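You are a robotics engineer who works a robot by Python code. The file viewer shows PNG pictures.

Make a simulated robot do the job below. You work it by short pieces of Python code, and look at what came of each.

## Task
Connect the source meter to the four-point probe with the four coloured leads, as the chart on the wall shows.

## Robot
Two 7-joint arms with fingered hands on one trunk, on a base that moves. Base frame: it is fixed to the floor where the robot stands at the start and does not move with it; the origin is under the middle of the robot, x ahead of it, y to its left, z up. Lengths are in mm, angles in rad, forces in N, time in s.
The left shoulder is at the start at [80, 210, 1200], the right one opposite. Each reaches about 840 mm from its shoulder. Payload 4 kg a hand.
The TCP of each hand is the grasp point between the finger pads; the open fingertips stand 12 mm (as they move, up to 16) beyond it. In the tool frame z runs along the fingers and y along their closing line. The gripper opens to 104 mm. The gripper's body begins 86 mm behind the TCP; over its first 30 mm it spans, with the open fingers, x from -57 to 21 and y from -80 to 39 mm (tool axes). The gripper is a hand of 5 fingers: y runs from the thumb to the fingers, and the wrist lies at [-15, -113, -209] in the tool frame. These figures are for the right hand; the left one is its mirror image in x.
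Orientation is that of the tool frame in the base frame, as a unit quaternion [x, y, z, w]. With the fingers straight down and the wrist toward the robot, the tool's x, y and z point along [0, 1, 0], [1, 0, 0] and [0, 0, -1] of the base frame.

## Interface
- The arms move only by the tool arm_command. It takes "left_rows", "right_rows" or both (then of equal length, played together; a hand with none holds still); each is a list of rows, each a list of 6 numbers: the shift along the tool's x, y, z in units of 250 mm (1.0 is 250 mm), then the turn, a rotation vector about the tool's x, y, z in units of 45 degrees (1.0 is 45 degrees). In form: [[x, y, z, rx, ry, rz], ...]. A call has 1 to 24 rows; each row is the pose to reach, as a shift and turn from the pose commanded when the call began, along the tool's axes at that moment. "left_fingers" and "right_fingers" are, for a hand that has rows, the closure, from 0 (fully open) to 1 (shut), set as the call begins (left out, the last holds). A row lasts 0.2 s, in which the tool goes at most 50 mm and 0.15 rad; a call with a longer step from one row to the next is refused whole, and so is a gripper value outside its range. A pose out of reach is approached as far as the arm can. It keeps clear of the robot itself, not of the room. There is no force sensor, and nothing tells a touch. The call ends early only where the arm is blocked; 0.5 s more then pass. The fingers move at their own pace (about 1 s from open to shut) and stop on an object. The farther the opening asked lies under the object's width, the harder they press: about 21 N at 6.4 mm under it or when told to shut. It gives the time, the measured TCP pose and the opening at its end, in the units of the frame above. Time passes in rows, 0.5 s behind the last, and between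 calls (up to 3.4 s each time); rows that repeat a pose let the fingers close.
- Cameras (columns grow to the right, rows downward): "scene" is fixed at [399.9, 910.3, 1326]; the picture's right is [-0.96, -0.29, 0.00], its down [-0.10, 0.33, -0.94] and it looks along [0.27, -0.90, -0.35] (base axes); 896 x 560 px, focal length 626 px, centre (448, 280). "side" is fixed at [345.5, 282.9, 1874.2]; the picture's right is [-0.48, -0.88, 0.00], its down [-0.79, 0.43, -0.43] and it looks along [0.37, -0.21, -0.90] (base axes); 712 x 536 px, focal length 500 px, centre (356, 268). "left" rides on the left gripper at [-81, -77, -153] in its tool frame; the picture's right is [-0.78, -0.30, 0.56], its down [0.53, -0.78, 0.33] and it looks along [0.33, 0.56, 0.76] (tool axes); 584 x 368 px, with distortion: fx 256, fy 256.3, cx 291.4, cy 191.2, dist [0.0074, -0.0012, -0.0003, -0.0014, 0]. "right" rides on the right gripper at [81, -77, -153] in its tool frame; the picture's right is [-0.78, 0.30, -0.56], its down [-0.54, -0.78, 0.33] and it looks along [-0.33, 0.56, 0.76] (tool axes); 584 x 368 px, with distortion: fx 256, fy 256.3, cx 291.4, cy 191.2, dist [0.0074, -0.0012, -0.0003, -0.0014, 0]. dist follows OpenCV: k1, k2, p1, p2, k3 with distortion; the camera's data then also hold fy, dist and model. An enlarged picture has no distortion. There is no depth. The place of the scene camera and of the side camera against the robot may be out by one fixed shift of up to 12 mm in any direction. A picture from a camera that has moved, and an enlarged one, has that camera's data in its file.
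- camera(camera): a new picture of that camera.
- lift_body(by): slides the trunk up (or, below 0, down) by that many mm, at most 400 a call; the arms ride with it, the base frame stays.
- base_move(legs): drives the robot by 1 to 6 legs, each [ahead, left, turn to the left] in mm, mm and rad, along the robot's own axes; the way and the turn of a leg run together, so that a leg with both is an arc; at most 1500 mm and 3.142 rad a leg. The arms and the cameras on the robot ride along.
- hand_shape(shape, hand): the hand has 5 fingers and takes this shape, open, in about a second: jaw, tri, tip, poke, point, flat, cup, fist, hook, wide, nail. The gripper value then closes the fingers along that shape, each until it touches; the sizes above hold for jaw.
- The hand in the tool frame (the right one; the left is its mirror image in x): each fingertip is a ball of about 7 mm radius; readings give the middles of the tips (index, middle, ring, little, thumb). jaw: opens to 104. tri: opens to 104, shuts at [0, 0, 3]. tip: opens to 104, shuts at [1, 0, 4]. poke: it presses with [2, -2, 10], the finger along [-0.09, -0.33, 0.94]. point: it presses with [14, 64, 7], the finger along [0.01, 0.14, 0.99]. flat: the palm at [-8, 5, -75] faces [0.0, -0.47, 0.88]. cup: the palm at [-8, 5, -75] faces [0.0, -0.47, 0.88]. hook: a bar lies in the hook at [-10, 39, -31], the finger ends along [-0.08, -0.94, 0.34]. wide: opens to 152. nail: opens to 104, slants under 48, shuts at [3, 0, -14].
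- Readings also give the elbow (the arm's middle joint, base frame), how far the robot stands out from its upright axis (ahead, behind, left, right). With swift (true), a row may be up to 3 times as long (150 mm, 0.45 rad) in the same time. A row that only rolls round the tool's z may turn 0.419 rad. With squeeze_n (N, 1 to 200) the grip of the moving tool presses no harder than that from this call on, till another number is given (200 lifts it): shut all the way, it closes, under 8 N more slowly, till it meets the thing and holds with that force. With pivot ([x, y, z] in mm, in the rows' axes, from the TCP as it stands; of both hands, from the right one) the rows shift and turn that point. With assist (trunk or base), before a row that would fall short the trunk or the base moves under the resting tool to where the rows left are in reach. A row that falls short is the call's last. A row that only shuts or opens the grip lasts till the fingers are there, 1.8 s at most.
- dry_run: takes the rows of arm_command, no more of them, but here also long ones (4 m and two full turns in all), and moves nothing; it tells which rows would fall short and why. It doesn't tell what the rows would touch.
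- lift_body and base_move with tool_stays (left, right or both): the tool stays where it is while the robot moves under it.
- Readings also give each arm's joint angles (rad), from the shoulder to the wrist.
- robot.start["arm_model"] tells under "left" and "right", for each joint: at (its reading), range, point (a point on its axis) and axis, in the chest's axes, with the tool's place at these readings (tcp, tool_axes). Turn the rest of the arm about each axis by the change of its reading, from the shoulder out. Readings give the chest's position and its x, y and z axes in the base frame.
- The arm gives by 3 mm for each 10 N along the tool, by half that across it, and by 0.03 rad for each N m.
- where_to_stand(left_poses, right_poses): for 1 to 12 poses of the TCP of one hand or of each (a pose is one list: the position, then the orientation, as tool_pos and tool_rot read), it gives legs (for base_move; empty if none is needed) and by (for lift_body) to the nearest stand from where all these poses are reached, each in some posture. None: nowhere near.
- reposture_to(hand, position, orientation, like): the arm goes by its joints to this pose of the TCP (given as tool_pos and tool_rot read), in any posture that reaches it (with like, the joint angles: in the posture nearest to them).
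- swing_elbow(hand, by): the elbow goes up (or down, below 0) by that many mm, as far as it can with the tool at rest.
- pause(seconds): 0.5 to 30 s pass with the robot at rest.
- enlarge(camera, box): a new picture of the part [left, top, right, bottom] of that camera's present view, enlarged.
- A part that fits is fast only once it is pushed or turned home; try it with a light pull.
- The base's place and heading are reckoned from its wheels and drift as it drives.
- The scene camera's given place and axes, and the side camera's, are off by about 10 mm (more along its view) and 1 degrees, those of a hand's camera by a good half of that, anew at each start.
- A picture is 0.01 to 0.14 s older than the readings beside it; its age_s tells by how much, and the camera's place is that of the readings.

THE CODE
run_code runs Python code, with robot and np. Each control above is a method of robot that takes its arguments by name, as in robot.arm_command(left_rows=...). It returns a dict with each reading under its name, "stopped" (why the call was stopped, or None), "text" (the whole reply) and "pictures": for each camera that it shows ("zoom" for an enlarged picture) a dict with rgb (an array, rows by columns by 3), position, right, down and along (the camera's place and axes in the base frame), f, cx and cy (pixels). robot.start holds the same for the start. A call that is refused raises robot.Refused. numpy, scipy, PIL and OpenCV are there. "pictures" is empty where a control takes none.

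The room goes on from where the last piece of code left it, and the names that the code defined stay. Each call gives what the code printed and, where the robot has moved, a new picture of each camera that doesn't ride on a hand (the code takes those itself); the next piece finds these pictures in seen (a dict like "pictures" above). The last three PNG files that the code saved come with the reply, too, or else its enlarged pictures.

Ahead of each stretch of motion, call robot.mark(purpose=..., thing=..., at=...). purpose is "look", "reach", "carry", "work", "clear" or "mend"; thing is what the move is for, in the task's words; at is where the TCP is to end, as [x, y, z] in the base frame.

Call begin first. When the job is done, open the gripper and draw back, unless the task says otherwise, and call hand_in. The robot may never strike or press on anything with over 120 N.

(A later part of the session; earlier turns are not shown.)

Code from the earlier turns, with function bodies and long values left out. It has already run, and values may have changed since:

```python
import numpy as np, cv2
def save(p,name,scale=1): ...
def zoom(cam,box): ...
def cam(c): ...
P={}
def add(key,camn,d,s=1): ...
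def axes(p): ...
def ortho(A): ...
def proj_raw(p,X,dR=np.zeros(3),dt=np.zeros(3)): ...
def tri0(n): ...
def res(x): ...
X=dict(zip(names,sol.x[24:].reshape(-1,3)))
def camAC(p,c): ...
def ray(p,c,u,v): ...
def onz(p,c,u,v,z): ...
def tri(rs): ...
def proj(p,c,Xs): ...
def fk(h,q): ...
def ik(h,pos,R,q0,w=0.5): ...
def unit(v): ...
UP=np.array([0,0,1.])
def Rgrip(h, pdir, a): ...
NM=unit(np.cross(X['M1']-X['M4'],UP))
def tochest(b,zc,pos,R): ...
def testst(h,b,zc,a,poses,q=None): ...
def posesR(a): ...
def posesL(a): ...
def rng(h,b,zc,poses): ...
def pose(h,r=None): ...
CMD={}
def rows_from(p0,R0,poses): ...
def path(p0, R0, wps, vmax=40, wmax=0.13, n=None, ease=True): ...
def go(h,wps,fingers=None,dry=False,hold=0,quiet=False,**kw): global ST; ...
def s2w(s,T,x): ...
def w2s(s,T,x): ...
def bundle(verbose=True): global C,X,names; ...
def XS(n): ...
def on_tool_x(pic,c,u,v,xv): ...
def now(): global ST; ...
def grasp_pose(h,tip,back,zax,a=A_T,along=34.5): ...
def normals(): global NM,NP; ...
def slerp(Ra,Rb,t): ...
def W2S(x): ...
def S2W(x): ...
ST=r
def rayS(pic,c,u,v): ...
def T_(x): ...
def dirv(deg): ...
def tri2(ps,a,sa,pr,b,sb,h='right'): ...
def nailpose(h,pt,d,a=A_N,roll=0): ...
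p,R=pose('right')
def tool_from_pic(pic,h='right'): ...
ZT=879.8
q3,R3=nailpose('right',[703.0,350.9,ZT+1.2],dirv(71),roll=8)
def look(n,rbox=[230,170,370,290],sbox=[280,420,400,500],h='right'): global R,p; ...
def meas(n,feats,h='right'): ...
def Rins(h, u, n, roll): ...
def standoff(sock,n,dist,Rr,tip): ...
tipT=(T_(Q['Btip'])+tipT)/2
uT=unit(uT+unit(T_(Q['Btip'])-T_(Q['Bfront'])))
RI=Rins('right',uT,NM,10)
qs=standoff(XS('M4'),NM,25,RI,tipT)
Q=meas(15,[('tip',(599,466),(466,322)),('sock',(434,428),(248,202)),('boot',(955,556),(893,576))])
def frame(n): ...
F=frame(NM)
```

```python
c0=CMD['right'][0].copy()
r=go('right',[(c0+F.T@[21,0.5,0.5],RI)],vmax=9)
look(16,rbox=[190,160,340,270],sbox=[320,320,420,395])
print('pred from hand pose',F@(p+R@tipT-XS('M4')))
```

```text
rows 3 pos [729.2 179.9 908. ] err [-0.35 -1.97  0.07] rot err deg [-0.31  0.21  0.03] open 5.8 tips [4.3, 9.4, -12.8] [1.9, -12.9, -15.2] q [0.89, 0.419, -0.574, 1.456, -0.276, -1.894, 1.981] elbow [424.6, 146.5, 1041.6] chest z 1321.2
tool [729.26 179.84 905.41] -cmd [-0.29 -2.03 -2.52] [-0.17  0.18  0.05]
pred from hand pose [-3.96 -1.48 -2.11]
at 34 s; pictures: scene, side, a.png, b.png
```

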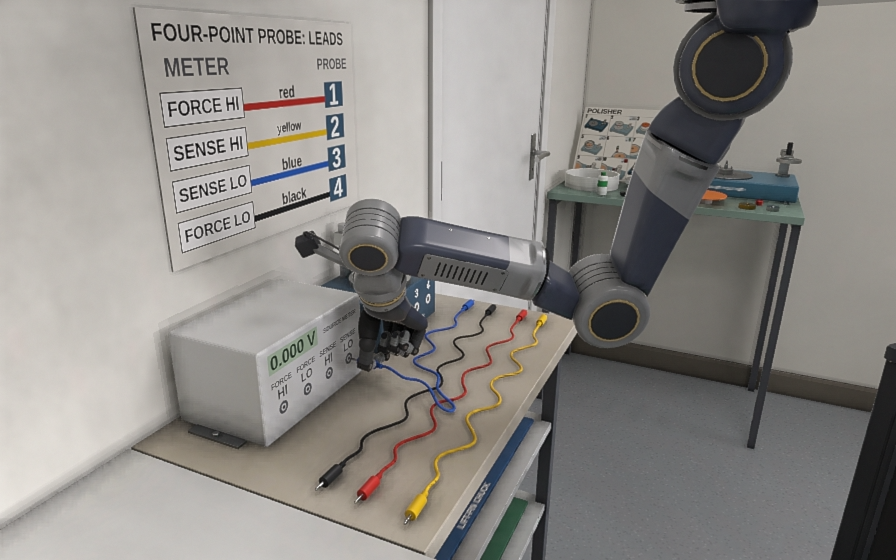

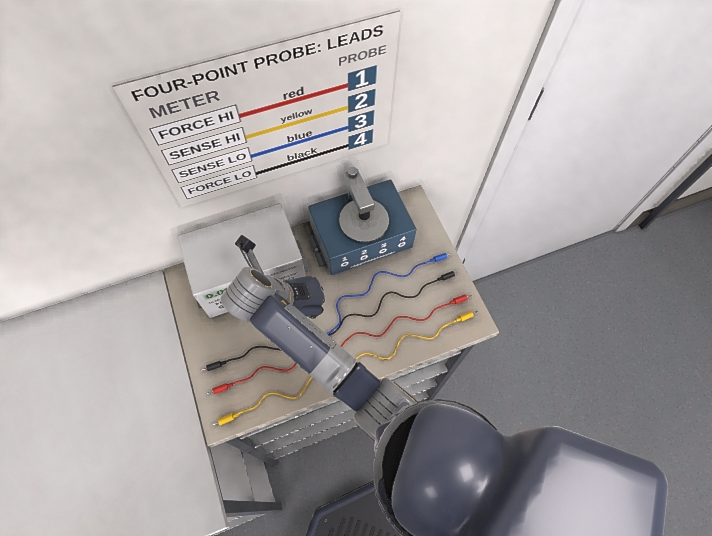

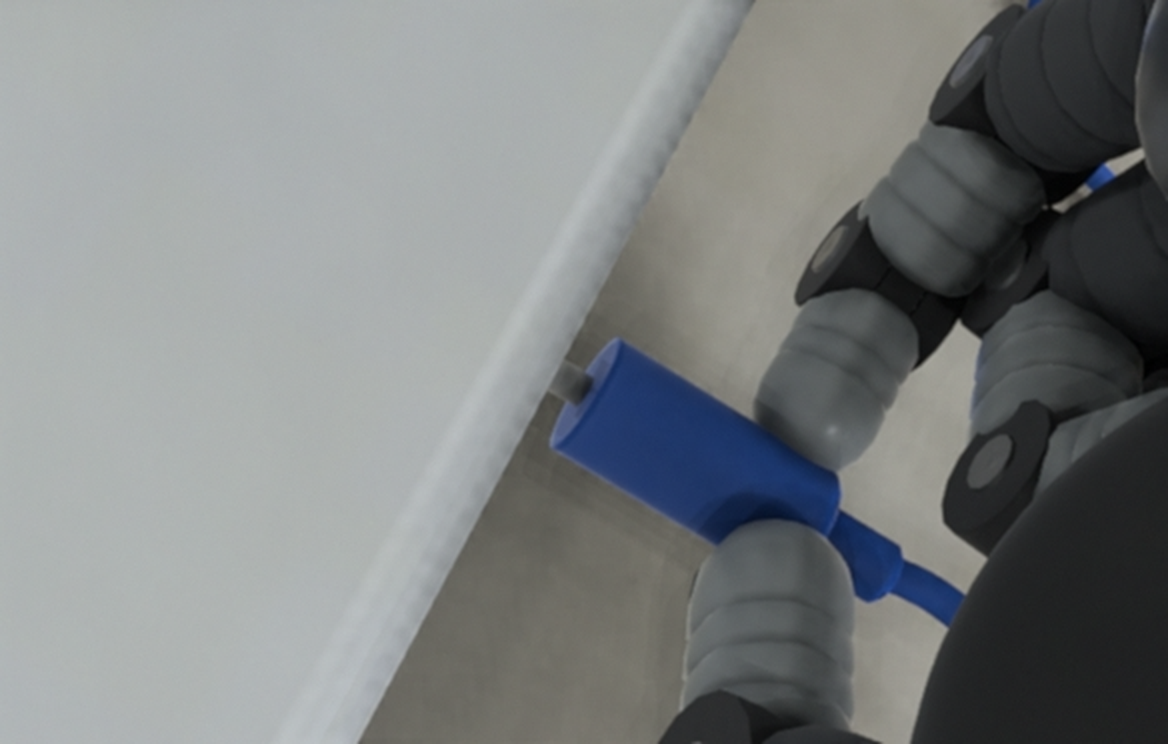

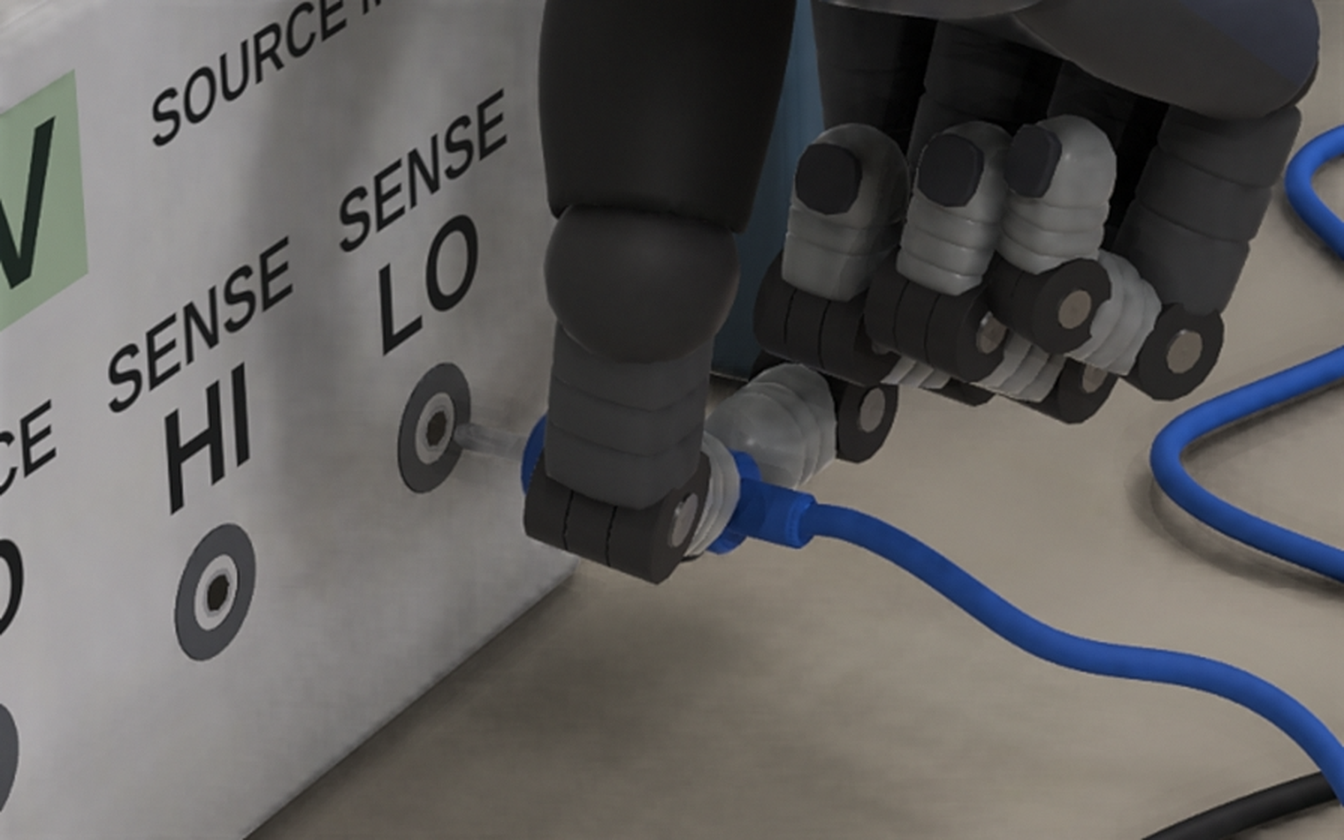

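```python
def tip_from_scene(ps,uv_tip,uv_sock,sock,n,dn,s=1.5):
    # offset (t,z) of the tip from the socket axis if it is dn (negative: in front) from the panel
    Fm=frame(n);o,d=rayS(P[ps],'scene',uv_sock[0]/s,uv_sock[1]/s);S=o+d*((sock-o)@n)/(d@n)
    o,d=rayS(P[ps],'scene',uv_tip[0]/s,uv_tip[1]/s);Tp=o+d*((sock+dn*n-o)@n)/(d@n);return Fm@(Tp-S)
for dn in (-2,-2.5,-3,-3.5,-4): print(tip_from_scene('s16',(453,433),(434,428),XS('M4'),NM,dn))
print('15:',tip_from_scene('s15',(599,466),(434,428),XS('M4'),NM,-24.14))
def edge_dn(pr,uvs,sock,n,zedge,tip,h='right'):
    pp,RR=tool_from_pic(P[pr],h);out=[]
    for uv in uvs:
        o,d=ray(P[pr],h,uv[0]/2,uv[1]/2);e=o+d*(zedge-o[2])/d[2];out.append(round(float((pp+RR@tip-e)@n),2))
    return out
print(edge_dn('r16',[(754,0),(549,392),(358,743)],XS('M4'),NM,1000.5,T_(Q['tip'])*0+np.array([38.8,1.0,-4.0])))
```

```text
[-2.   -1.24 -0.84]
[-2.5  -0.51 -0.38]
[-3.    0.23  0.07]
[-3.5   0.96  0.52]
[-4.    1.7   0.97]
15: [-24.14  -0.57  -0.22]
[-3.76, -3.5, -3.6]
at 34 s; pictures: none, as the robot has not moved
```

```python
robot.mark(purpose='work',thing='press the blue plug into SENSE LO',at=[float(x) for x in CMD['right'][0]+18*NM])
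c0=CMD['right'][0].copy()
r=go('right',[(c0+F.T@[9,-0.2,-0.1],RI)],vmax=3.2,squeeze_n=8)
look(17,rbox=[190,160,340,270],sbox=[320,320,420,395])
```

```text
rows 3 pos [736.3 179.8 906.9] err [-2.12 -0.54 -0.93] rot err deg [-0.32  0.2   0.14] open 5.8 tips [4.3, 9.4, -12.8] [1.9, -12.9, -15.2] q [0.883, 0.442, -0.567, 1.424, -0.265, -1.883, 1.981] elbow [434.5, 145.8, 1041.8] chest z 1321.2
tool [735.8  180.27 907.29] -cmd [-2.62 -0.07 -0.54] [-0.17  0.24  0.1 ]
at 35 s; pictures: scene, side, a.png, b.png
```

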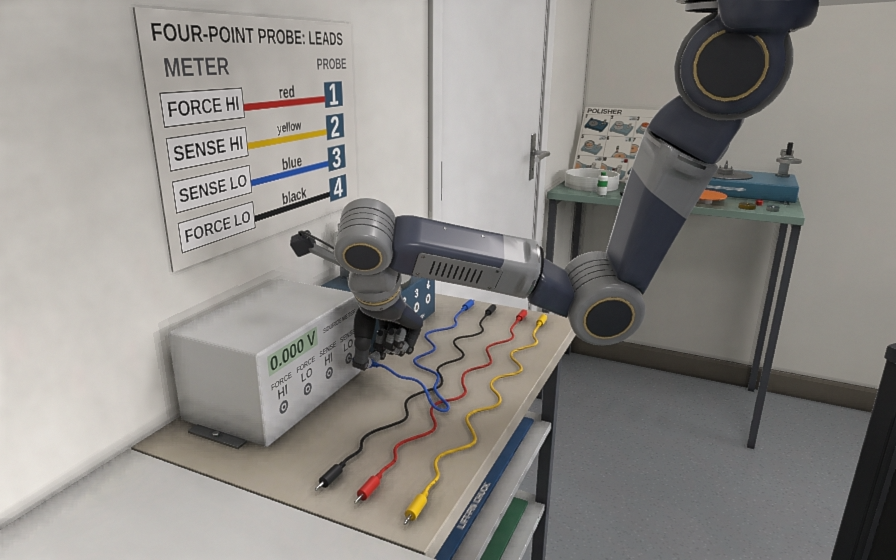

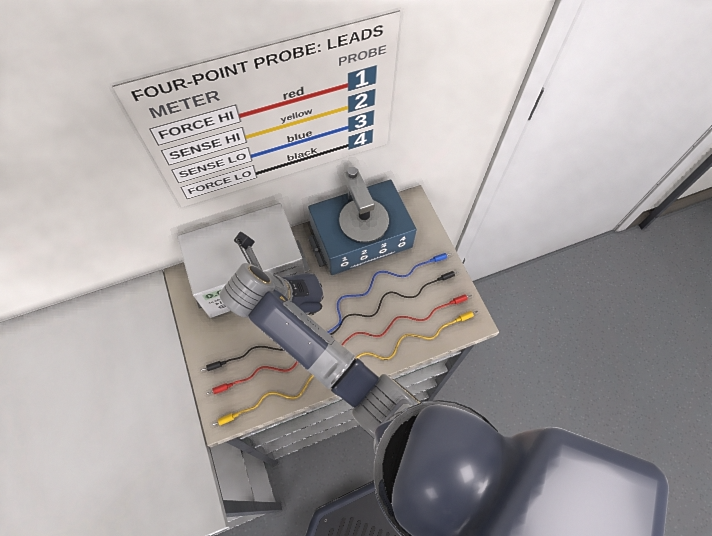

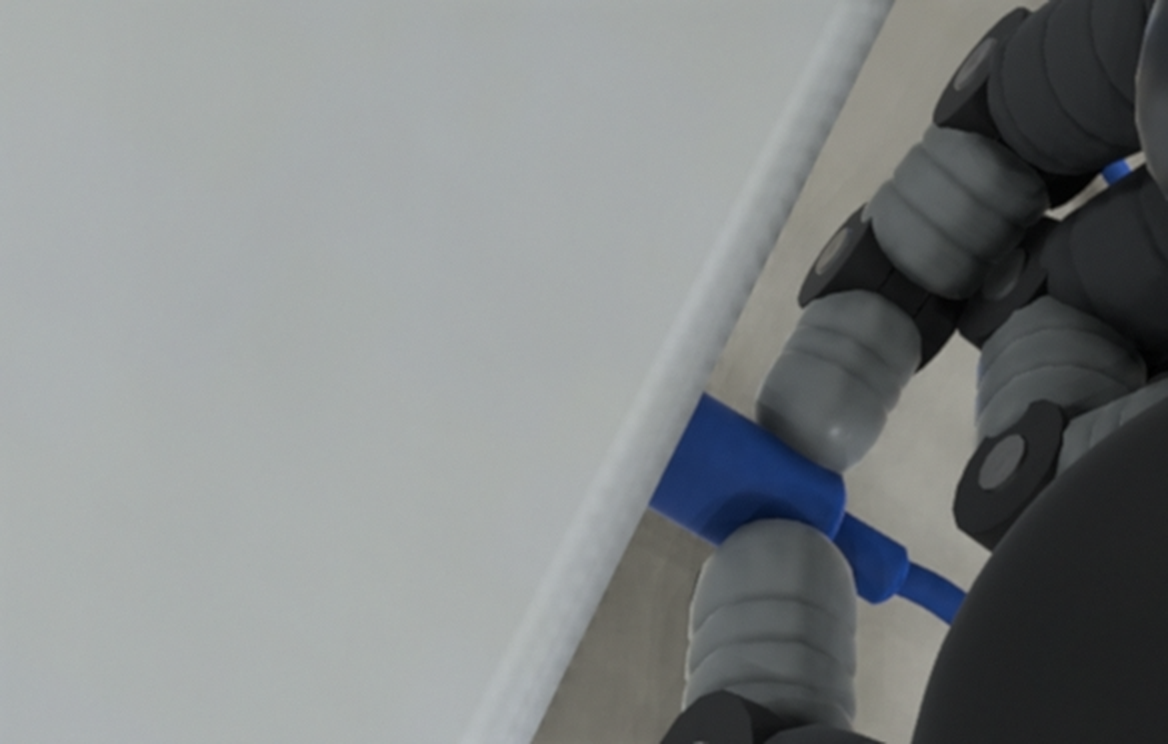

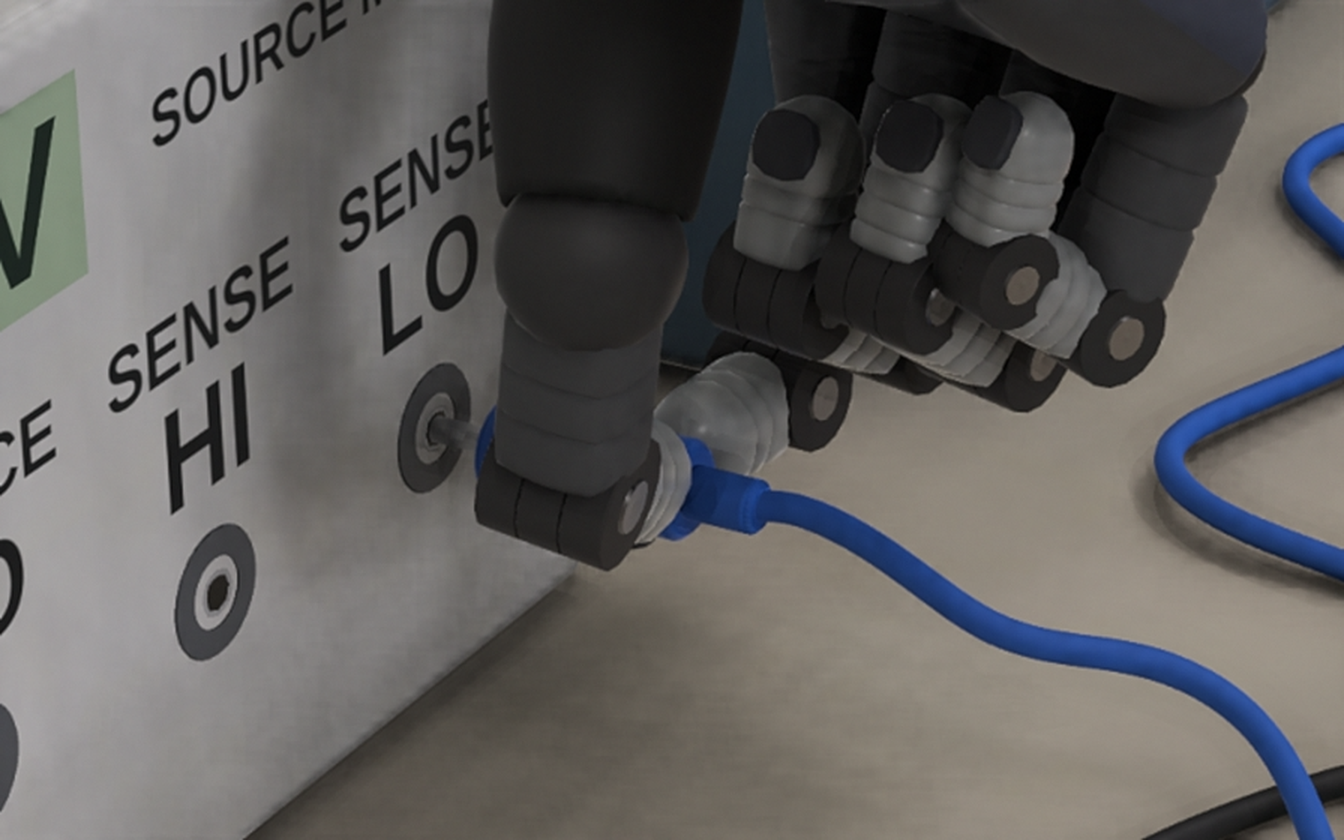

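```python
c0=CMD['right'][0].copy()
r=go('right',[(c0+F.T@[11,0,0],RI)],fingers=1.0,vmax=2.6,squeeze_n=16)
look(18,rbox=[190,160,340,270],sbox=[320,320,420,395])
```

```text
rows 5 pos [744.2 178.1 907.1] err [-5.1  -0.61 -0.73] rot err deg [0.25 0.06 0.06] open 5.3 tips [4.3, 9.4, -12.8] [1.1, -14.1, -15.0] q [0.899, 0.475, -0.588, 1.389, -0.232, -1.873, 1.991] elbow [441.6, 145.2, 1047.3] chest z 1320.0
tool [743.97 179.45 906.63] -cmd [-5.33  0.74 -1.21] [0.32 0.23 0.02]
at 36 s; pictures: scene, side, a.png, b.png
```

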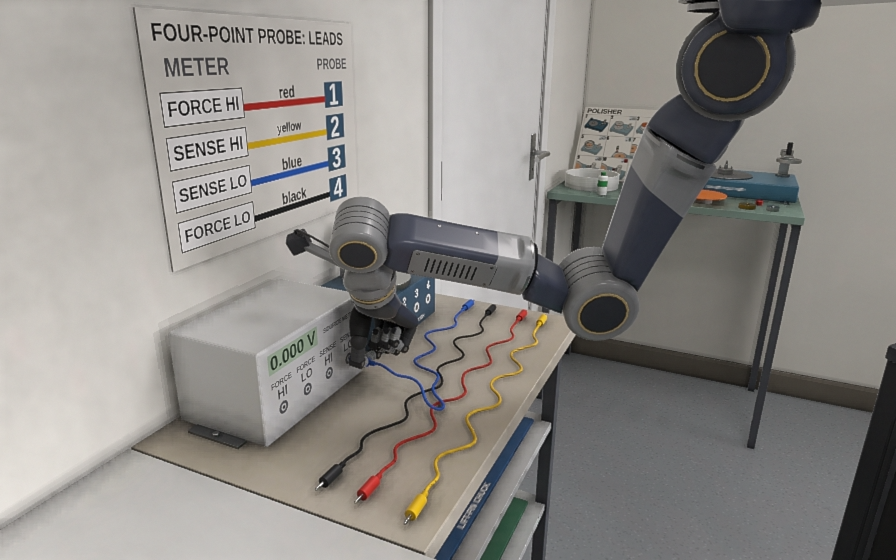

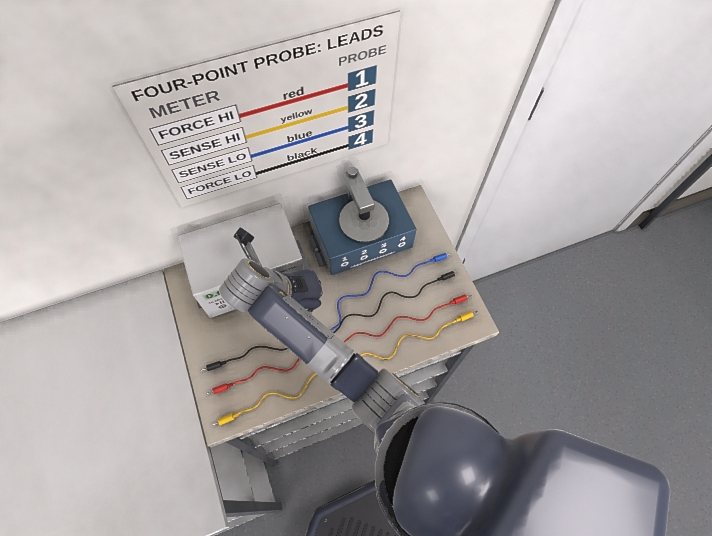

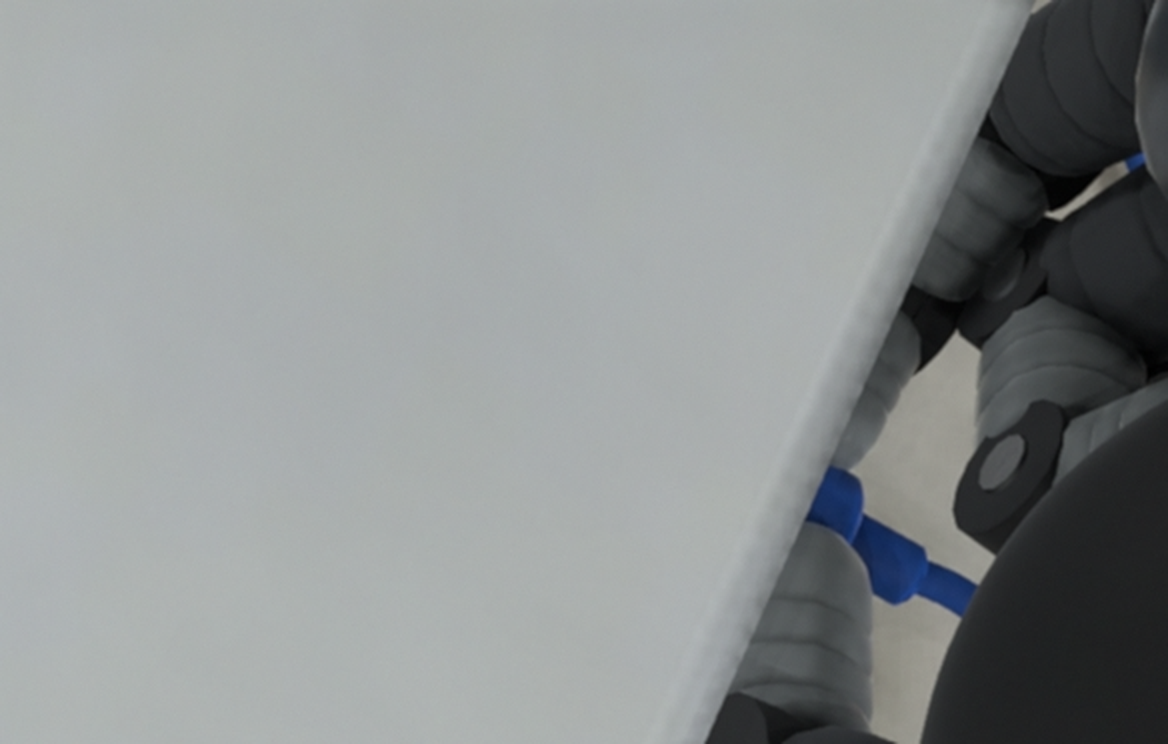

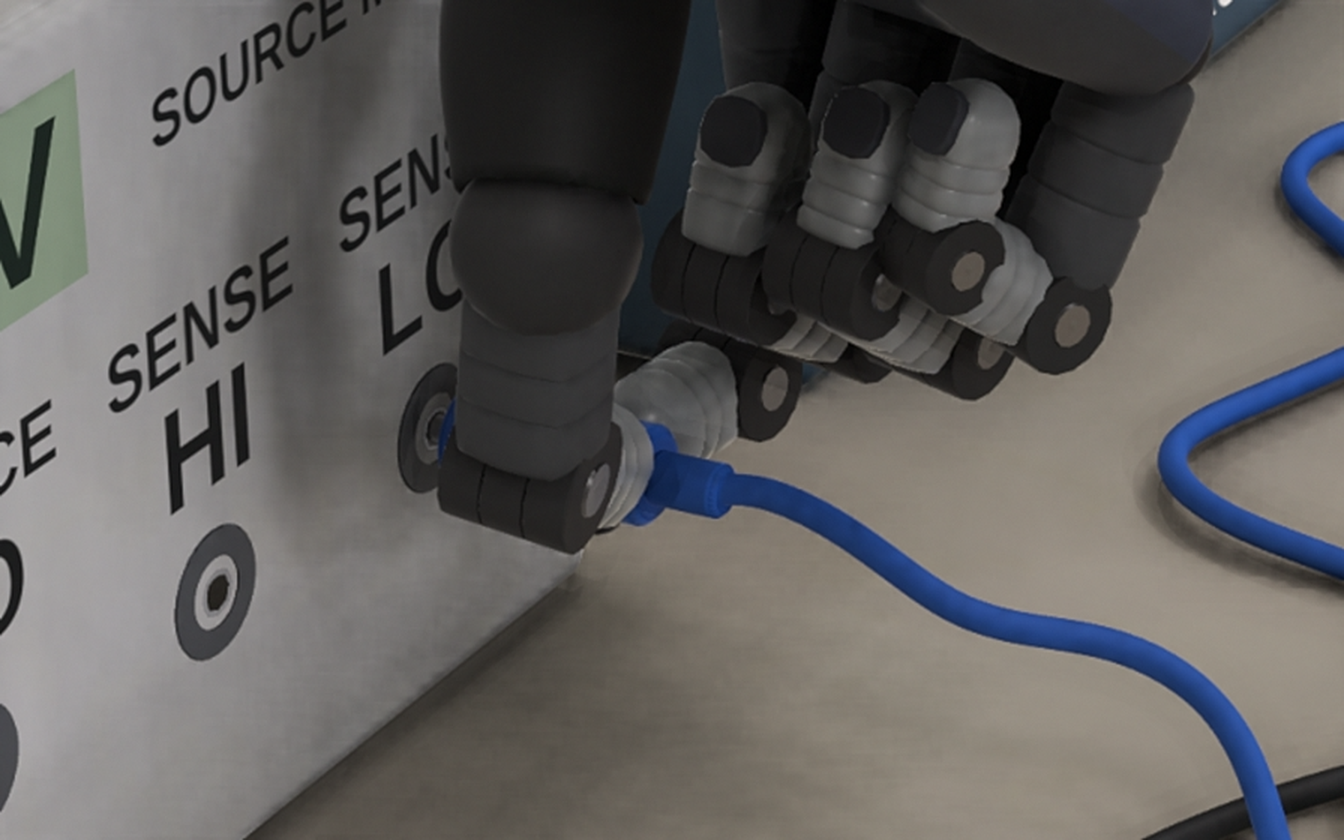

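```python
print(ST['chest position'],ST['chest axes'],ST['robot x, y, heading'])
c0=CMD['right'][0].copy()
r=go('right',[(c0+F.T@[6,0,-0.3],RI)],fingers=1.0,vmax=2.1,squeeze_n=20)
print(ST['chest position'],ST['chest axes'],ST['robot x, y, heading'])
look(19,rbox=[190,160,340,270],sbox=[320,320,420,395])
```

```text
[128.1, 293.9, 1320.0] [[0.7721, 0.6355, -0.001], [-0.6355, 0.7721, -0.0014], [-0.0001, 0.0017, 1.0]] [129.0, 291.1, 0.694]
rows 3 pos [747.9 177.7 905.2] err [-7.33 -0.12 -2.33] rot err deg [ 0.16  0.32 -0.15] open 4.7 tips [4.0, 7.6, -13.0] [1.1, -14.1, -15.0] q [0.892, 0.49, -0.581, 1.365, -0.225, -1.866, 1.993] elbow [444.2, 143.2, 1046.7] chest z 1319.1
[128.8, 294.2, 1319.1] [[0.772, 0.6356, -0.0004], [-0.6356, 0.772, -0.0019], [-0.0009, 0.0017, 1.0]] [129.1, 291.1, 0.694]
tool [748.95 178.96 907.74] -cmd [-6.29  1.14  0.2 ] [ 0.35  0.26 -0.17]
at 37 s; pictures: scene, side, a.png, b.png
```

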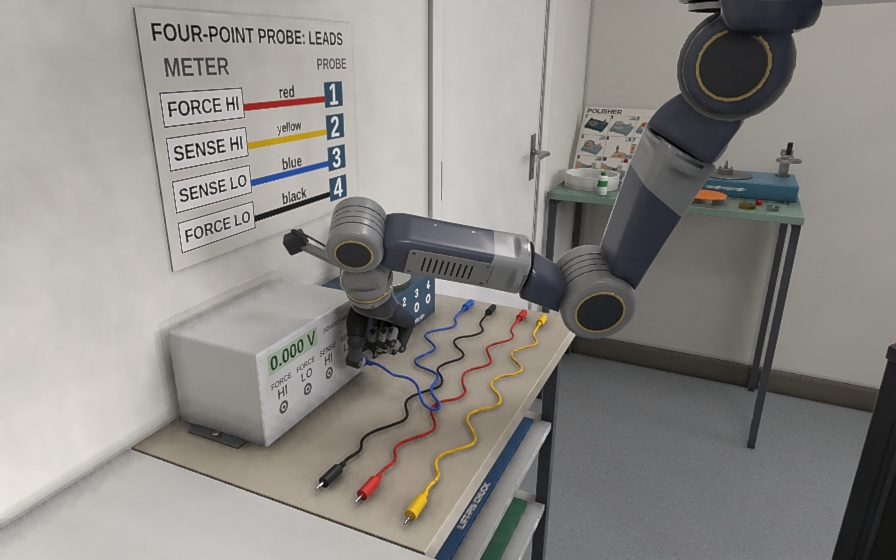

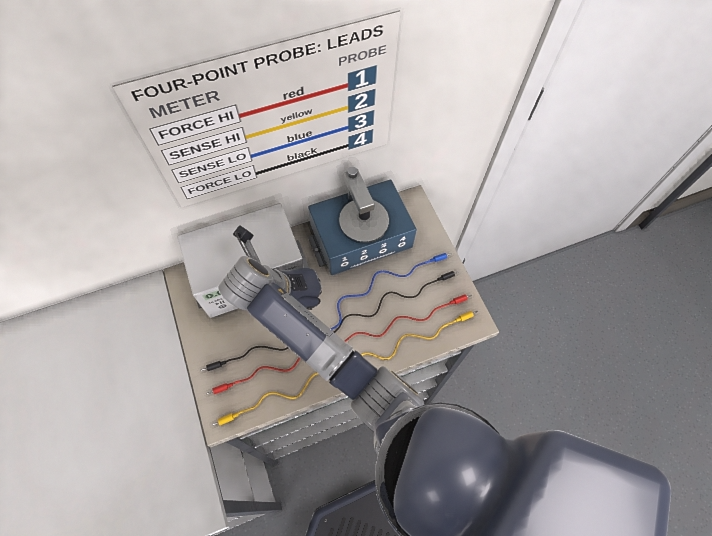

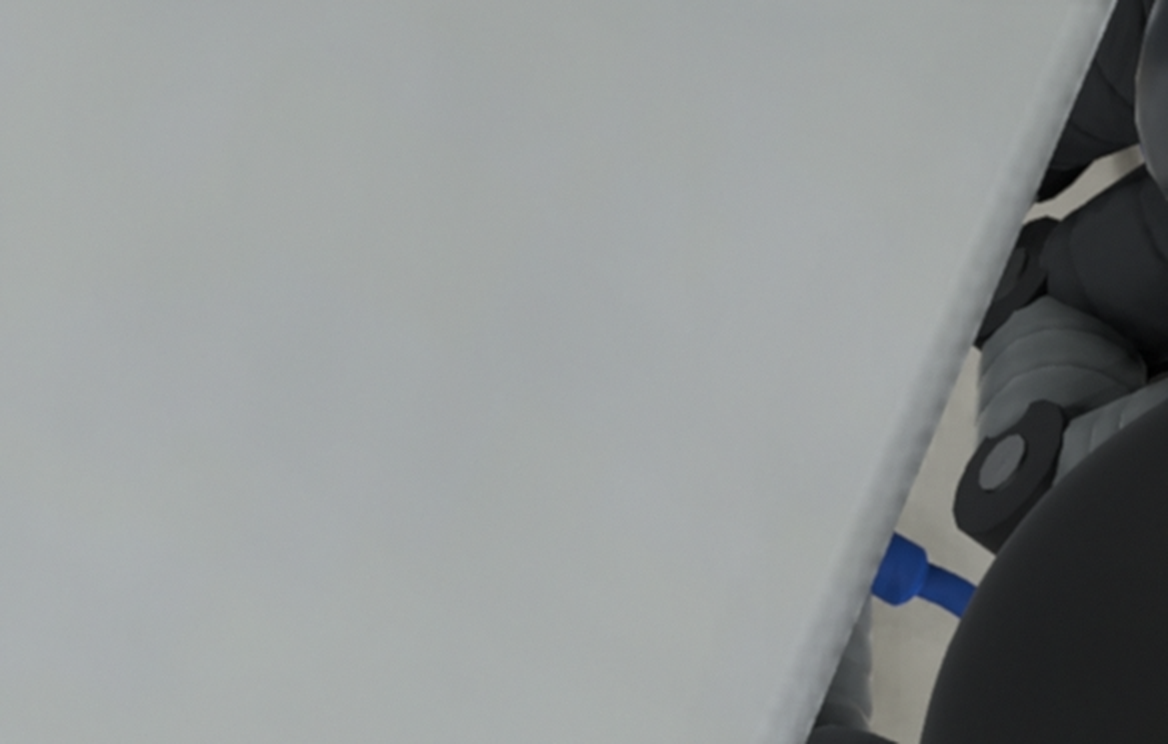

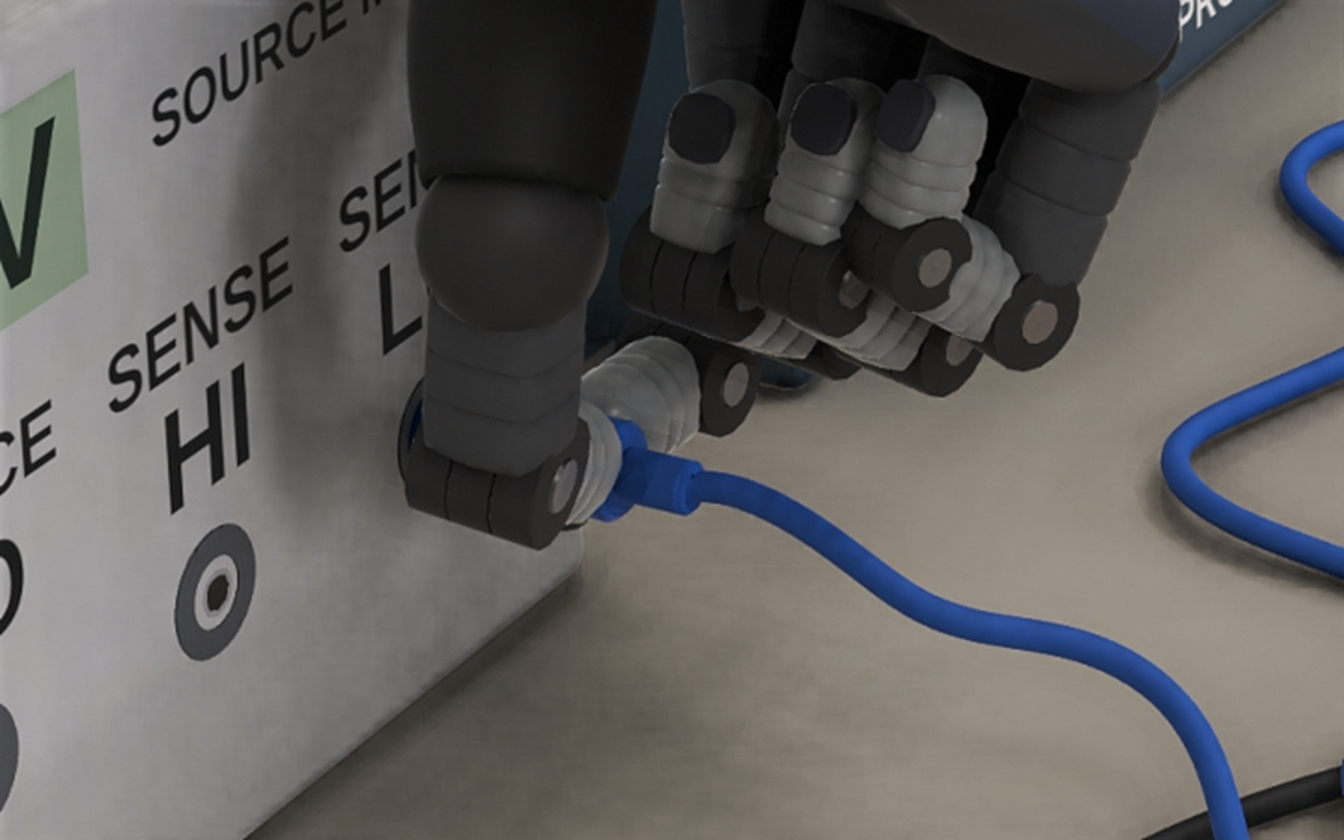

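```python
def rowsgo(h,poses,fingers=None,**kw):
    global ST
    p0,R0=CMD[h];a={h+'_rows':rows_from(p0,R0,poses)}
    if fingers is not None: a[h+'_fingers']=fingers
    r=robot.arm_command(**a,**kw);ST=r;CMD[h]=poses[-1]
    if r['stopped']: print('STOPPED',r['stopped']);print(r['text'])
    print('pos',r[h+'_tool_pos'],'err',np.array(r[h+'_tool_pos'])-poses[-1][0],'open',r[h+'_opening'],'tips',r[h+'_fingertips'][0],r[h+'_fingertips'][4]);return r
robot.mark(purpose='work',thing='press the blue plug home and try it with a light pull',at=[float(x) for x in CMD['right'][0]-8*NM])
c0=CMD['right'][0].copy()
r=rowsgo('right',[(c0+d*NM,RI) for d in (1.5,2.5,2.5,-1,-4.5,-7,-8.5)])
look(20,rbox=[190,160,340,270],sbox=[320,320,420,395])
```

```text
pos [747.3, 179.0, 906.0] err [ 0.47 -0.08 -1.53] open 4.7 tips [4.0, 7.6, -13.0] [3.2, -13.5, -15.4]
tool [747.28 179.62 906.8 ] -cmd [ 0.45  0.54 -0.73] [ 0.32  0.11 -0.06]
at 39 s; pictures: scene, side, a.png, b.png
```

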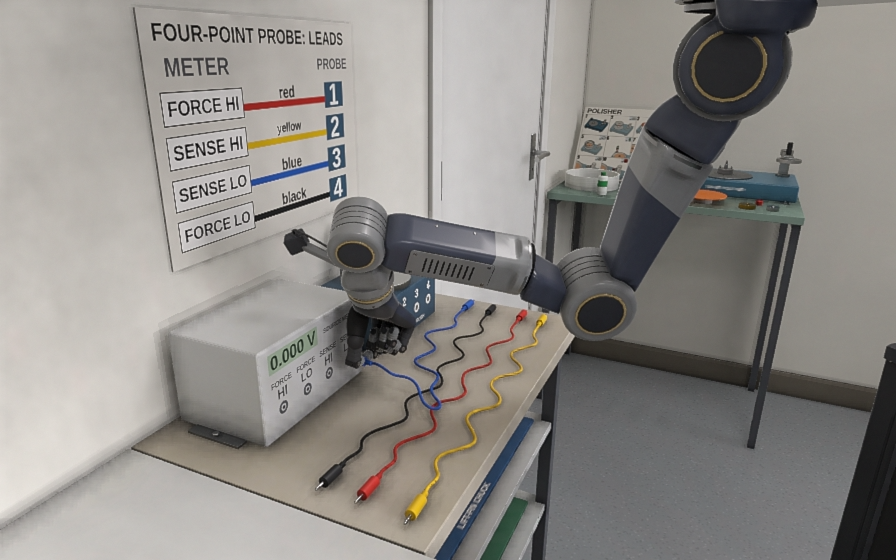

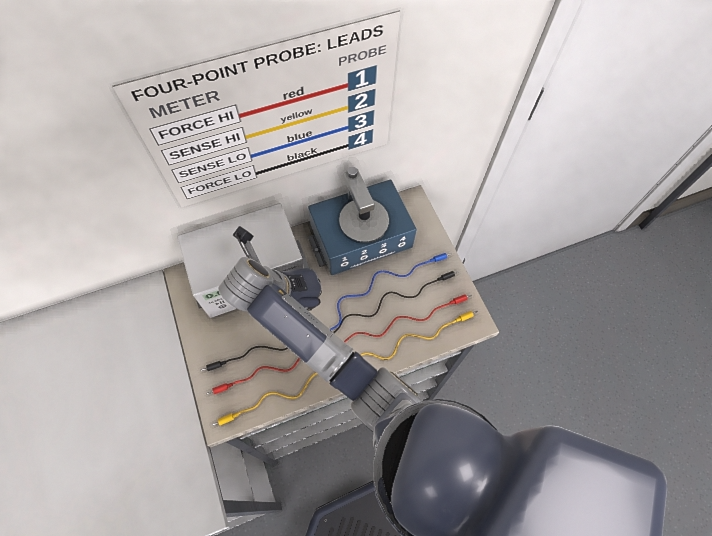

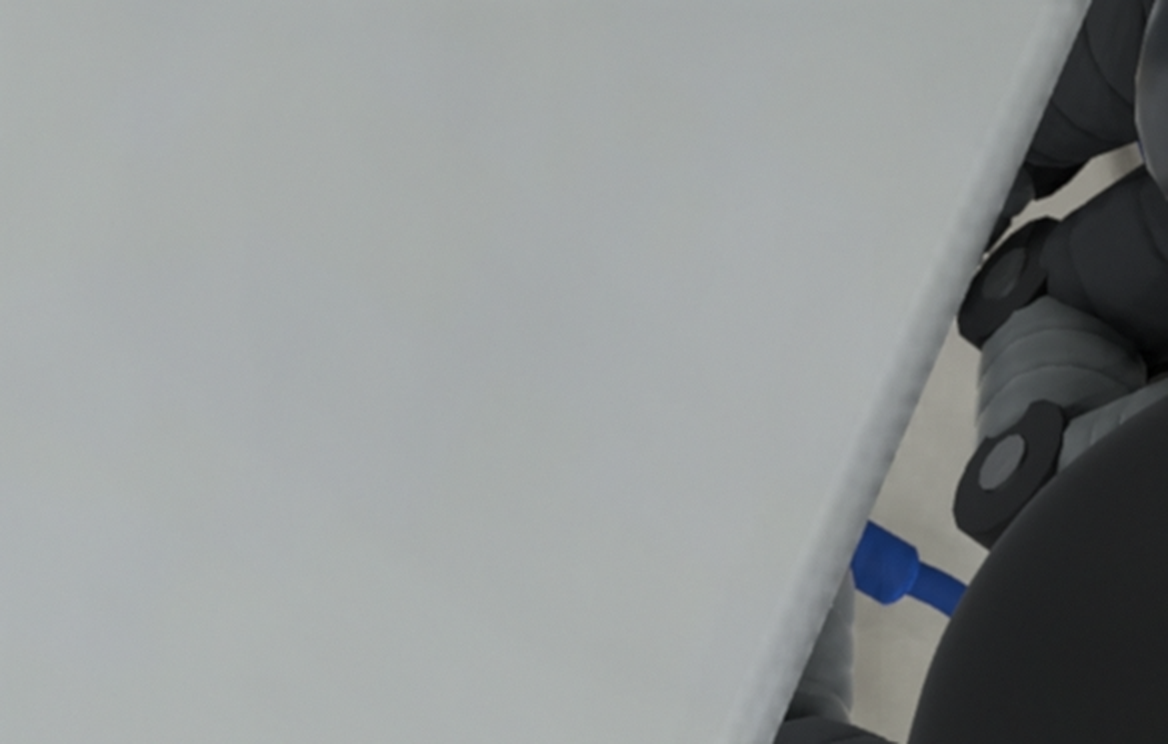

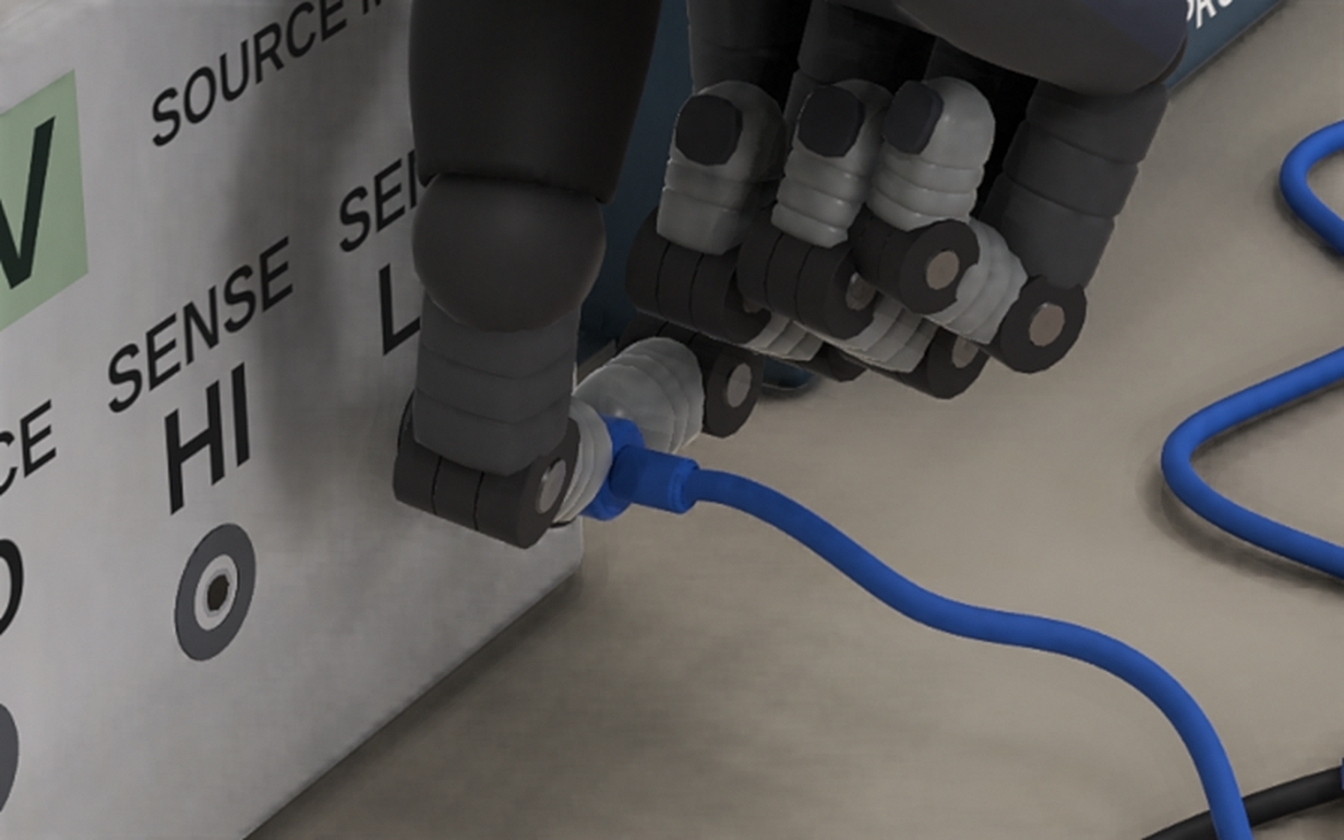

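```python
P['s21']=zoom('scene',[305,455,445,542.5]);save(P['s21'],'a.png',1.5)
```

```text
at 39 s; pictures: a.png
```

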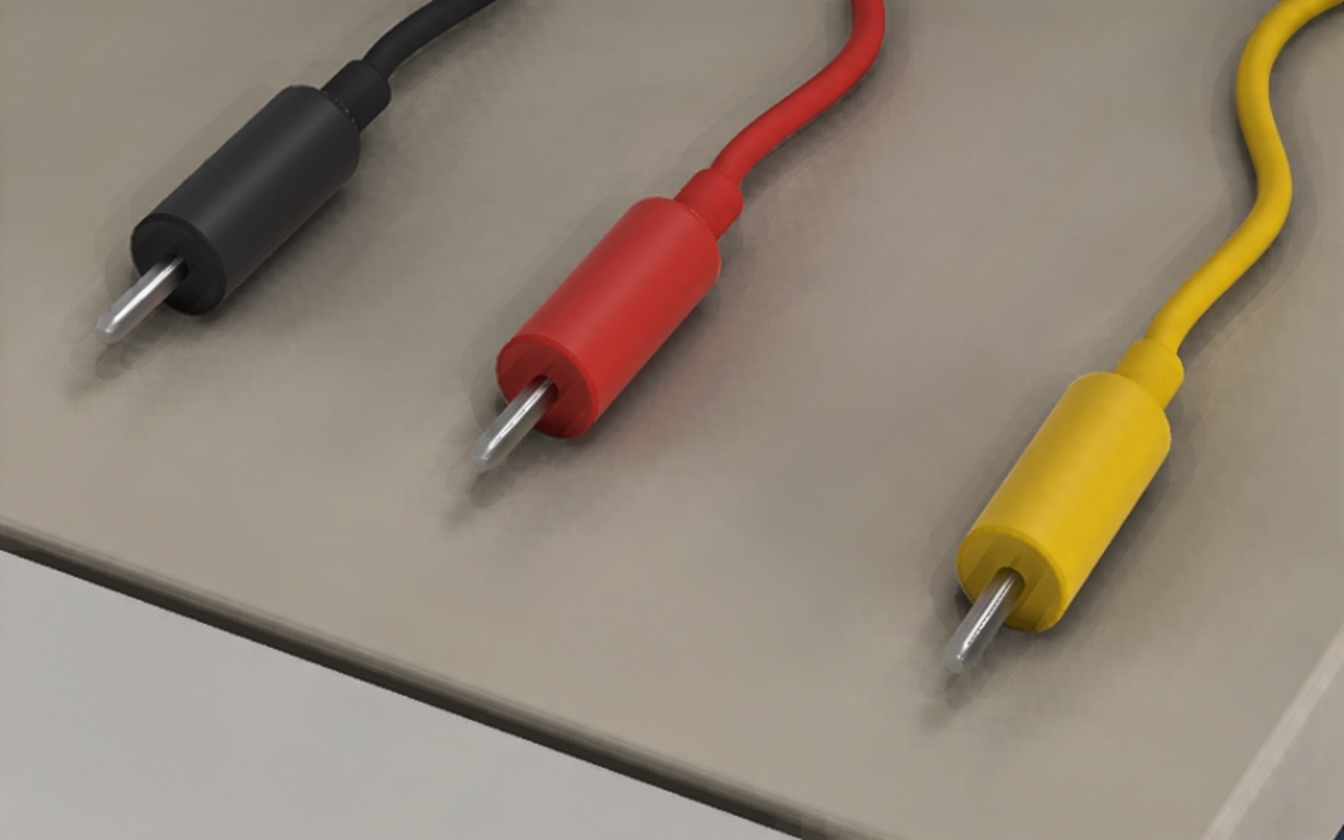

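```python
def lying(ps,tip,front,boot,s=1.5,z=None,c='scene'):
    z=ZT+6.3 if z is None else z;o=[]
    for uv in (tip,front,boot):
        a,d=rayS(P[ps],c,uv[0]/s,uv[1]/s);o.append(a+d*(z-a[2])/d[2])
    d=unit(o[0]-o[2]);print('front',o[1],'dir',round(np.degrees(np.arctan2(d[1],d[0])),1),'len',np.linalg.norm(o[0]-o[2]).round(1));return o[1],d
fY,dY=lying('s21',(954,670),(1011,579),(1160,355));fR,dR=lying('s21',(479,467),(547,385),(719,185));fK,dK=lying('s21',(102,338),(178,264),(366,78))
print(XS('LfY'),XS('LfR'))
def pickpose(h,f,d,roll,along=20.5,over=0.9,side=0):
    pt=f-along*d;pt[2]=ZT+16*np.sin(np.radians(roll))-over
    q,Rr=nailpose(h,pt,d,roll=roll);return q+side*Rr[:,1]*[1,1,0],Rr
qY,RY=pickpose('right',fY,dY,3)
c0=CMD['right'][0].copy()
robot.mark(purpose='clear',thing='let go of the blue plug',at=[float(x) for x in c0+[-14,2,30]])
r=rowsgo('right',[(c0+1.0*NM,RI),(c0+1.0*NM,RI),(c0-3*NM+[0,0,9],RI),(c0-16*NM+[0,0,28],RI)],fingers=0.78)
robot.mark(purpose='reach',thing='yellow lead, meter end',at=[float(x) for x in qY])
w=[(np.array([680,255,950.]),slerp(RI,RY,.4)),(qY+[8,-14,42],slerp(RI,RY,.96)),(qY+[0,0,17],RY)]
print(go('right',w+[(qY,RY)],dry=True))
r=go('right',w,vmax=35)
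look(22,sbox=[345,455,465,540])
```

```text
front [592.34 418.86 886.1 ] dir 84.6 len 53.5
front [651.58 404.57 886.1 ] dir 82.7 len 52.9
front [699.89 397.63 886.1 ] dir 81.3 len 52.2
[592.17 419.4  886.33] [651.71 405.1  886.23]
pos [730.2, 181.5, 934.4] err [-0.8   0.05 -1.13] open 23.2 tips [3.1, 19.2, -13.8] [2.1, -20.3, -14.5]
every row is in reach
right fingertips at the last pose, as now bent (base frame): [[609.0, 396.0, 887.0], [586.0, 382.0, 919.0], [582.0, 365.0, 925.0], [580.0, 353.0, 931.0], [570.0, 398.0, 890.0]]
rows 15 pos [588.7 395.8 890.9] err [-1.26 -0.81 -0.58] rot err deg [ 0.08 -0.32  0.11] open 23.2 tips [3.1, 19.2, -13.8] [2.1, -20.3, -14.5] q [0.911, -0.183, -0.951, 1.868, -0.501, -1.257, 0.848] elbow [255.5, 181.4, 1025.9] chest z 1319.2
tool [589.93 397.07 890.7 ] -cmd [-0.02  0.46 -0.78] [ 0.02 -0.04  0.03]
at 45 s; pictures: scene, side, a.png, b.png
```

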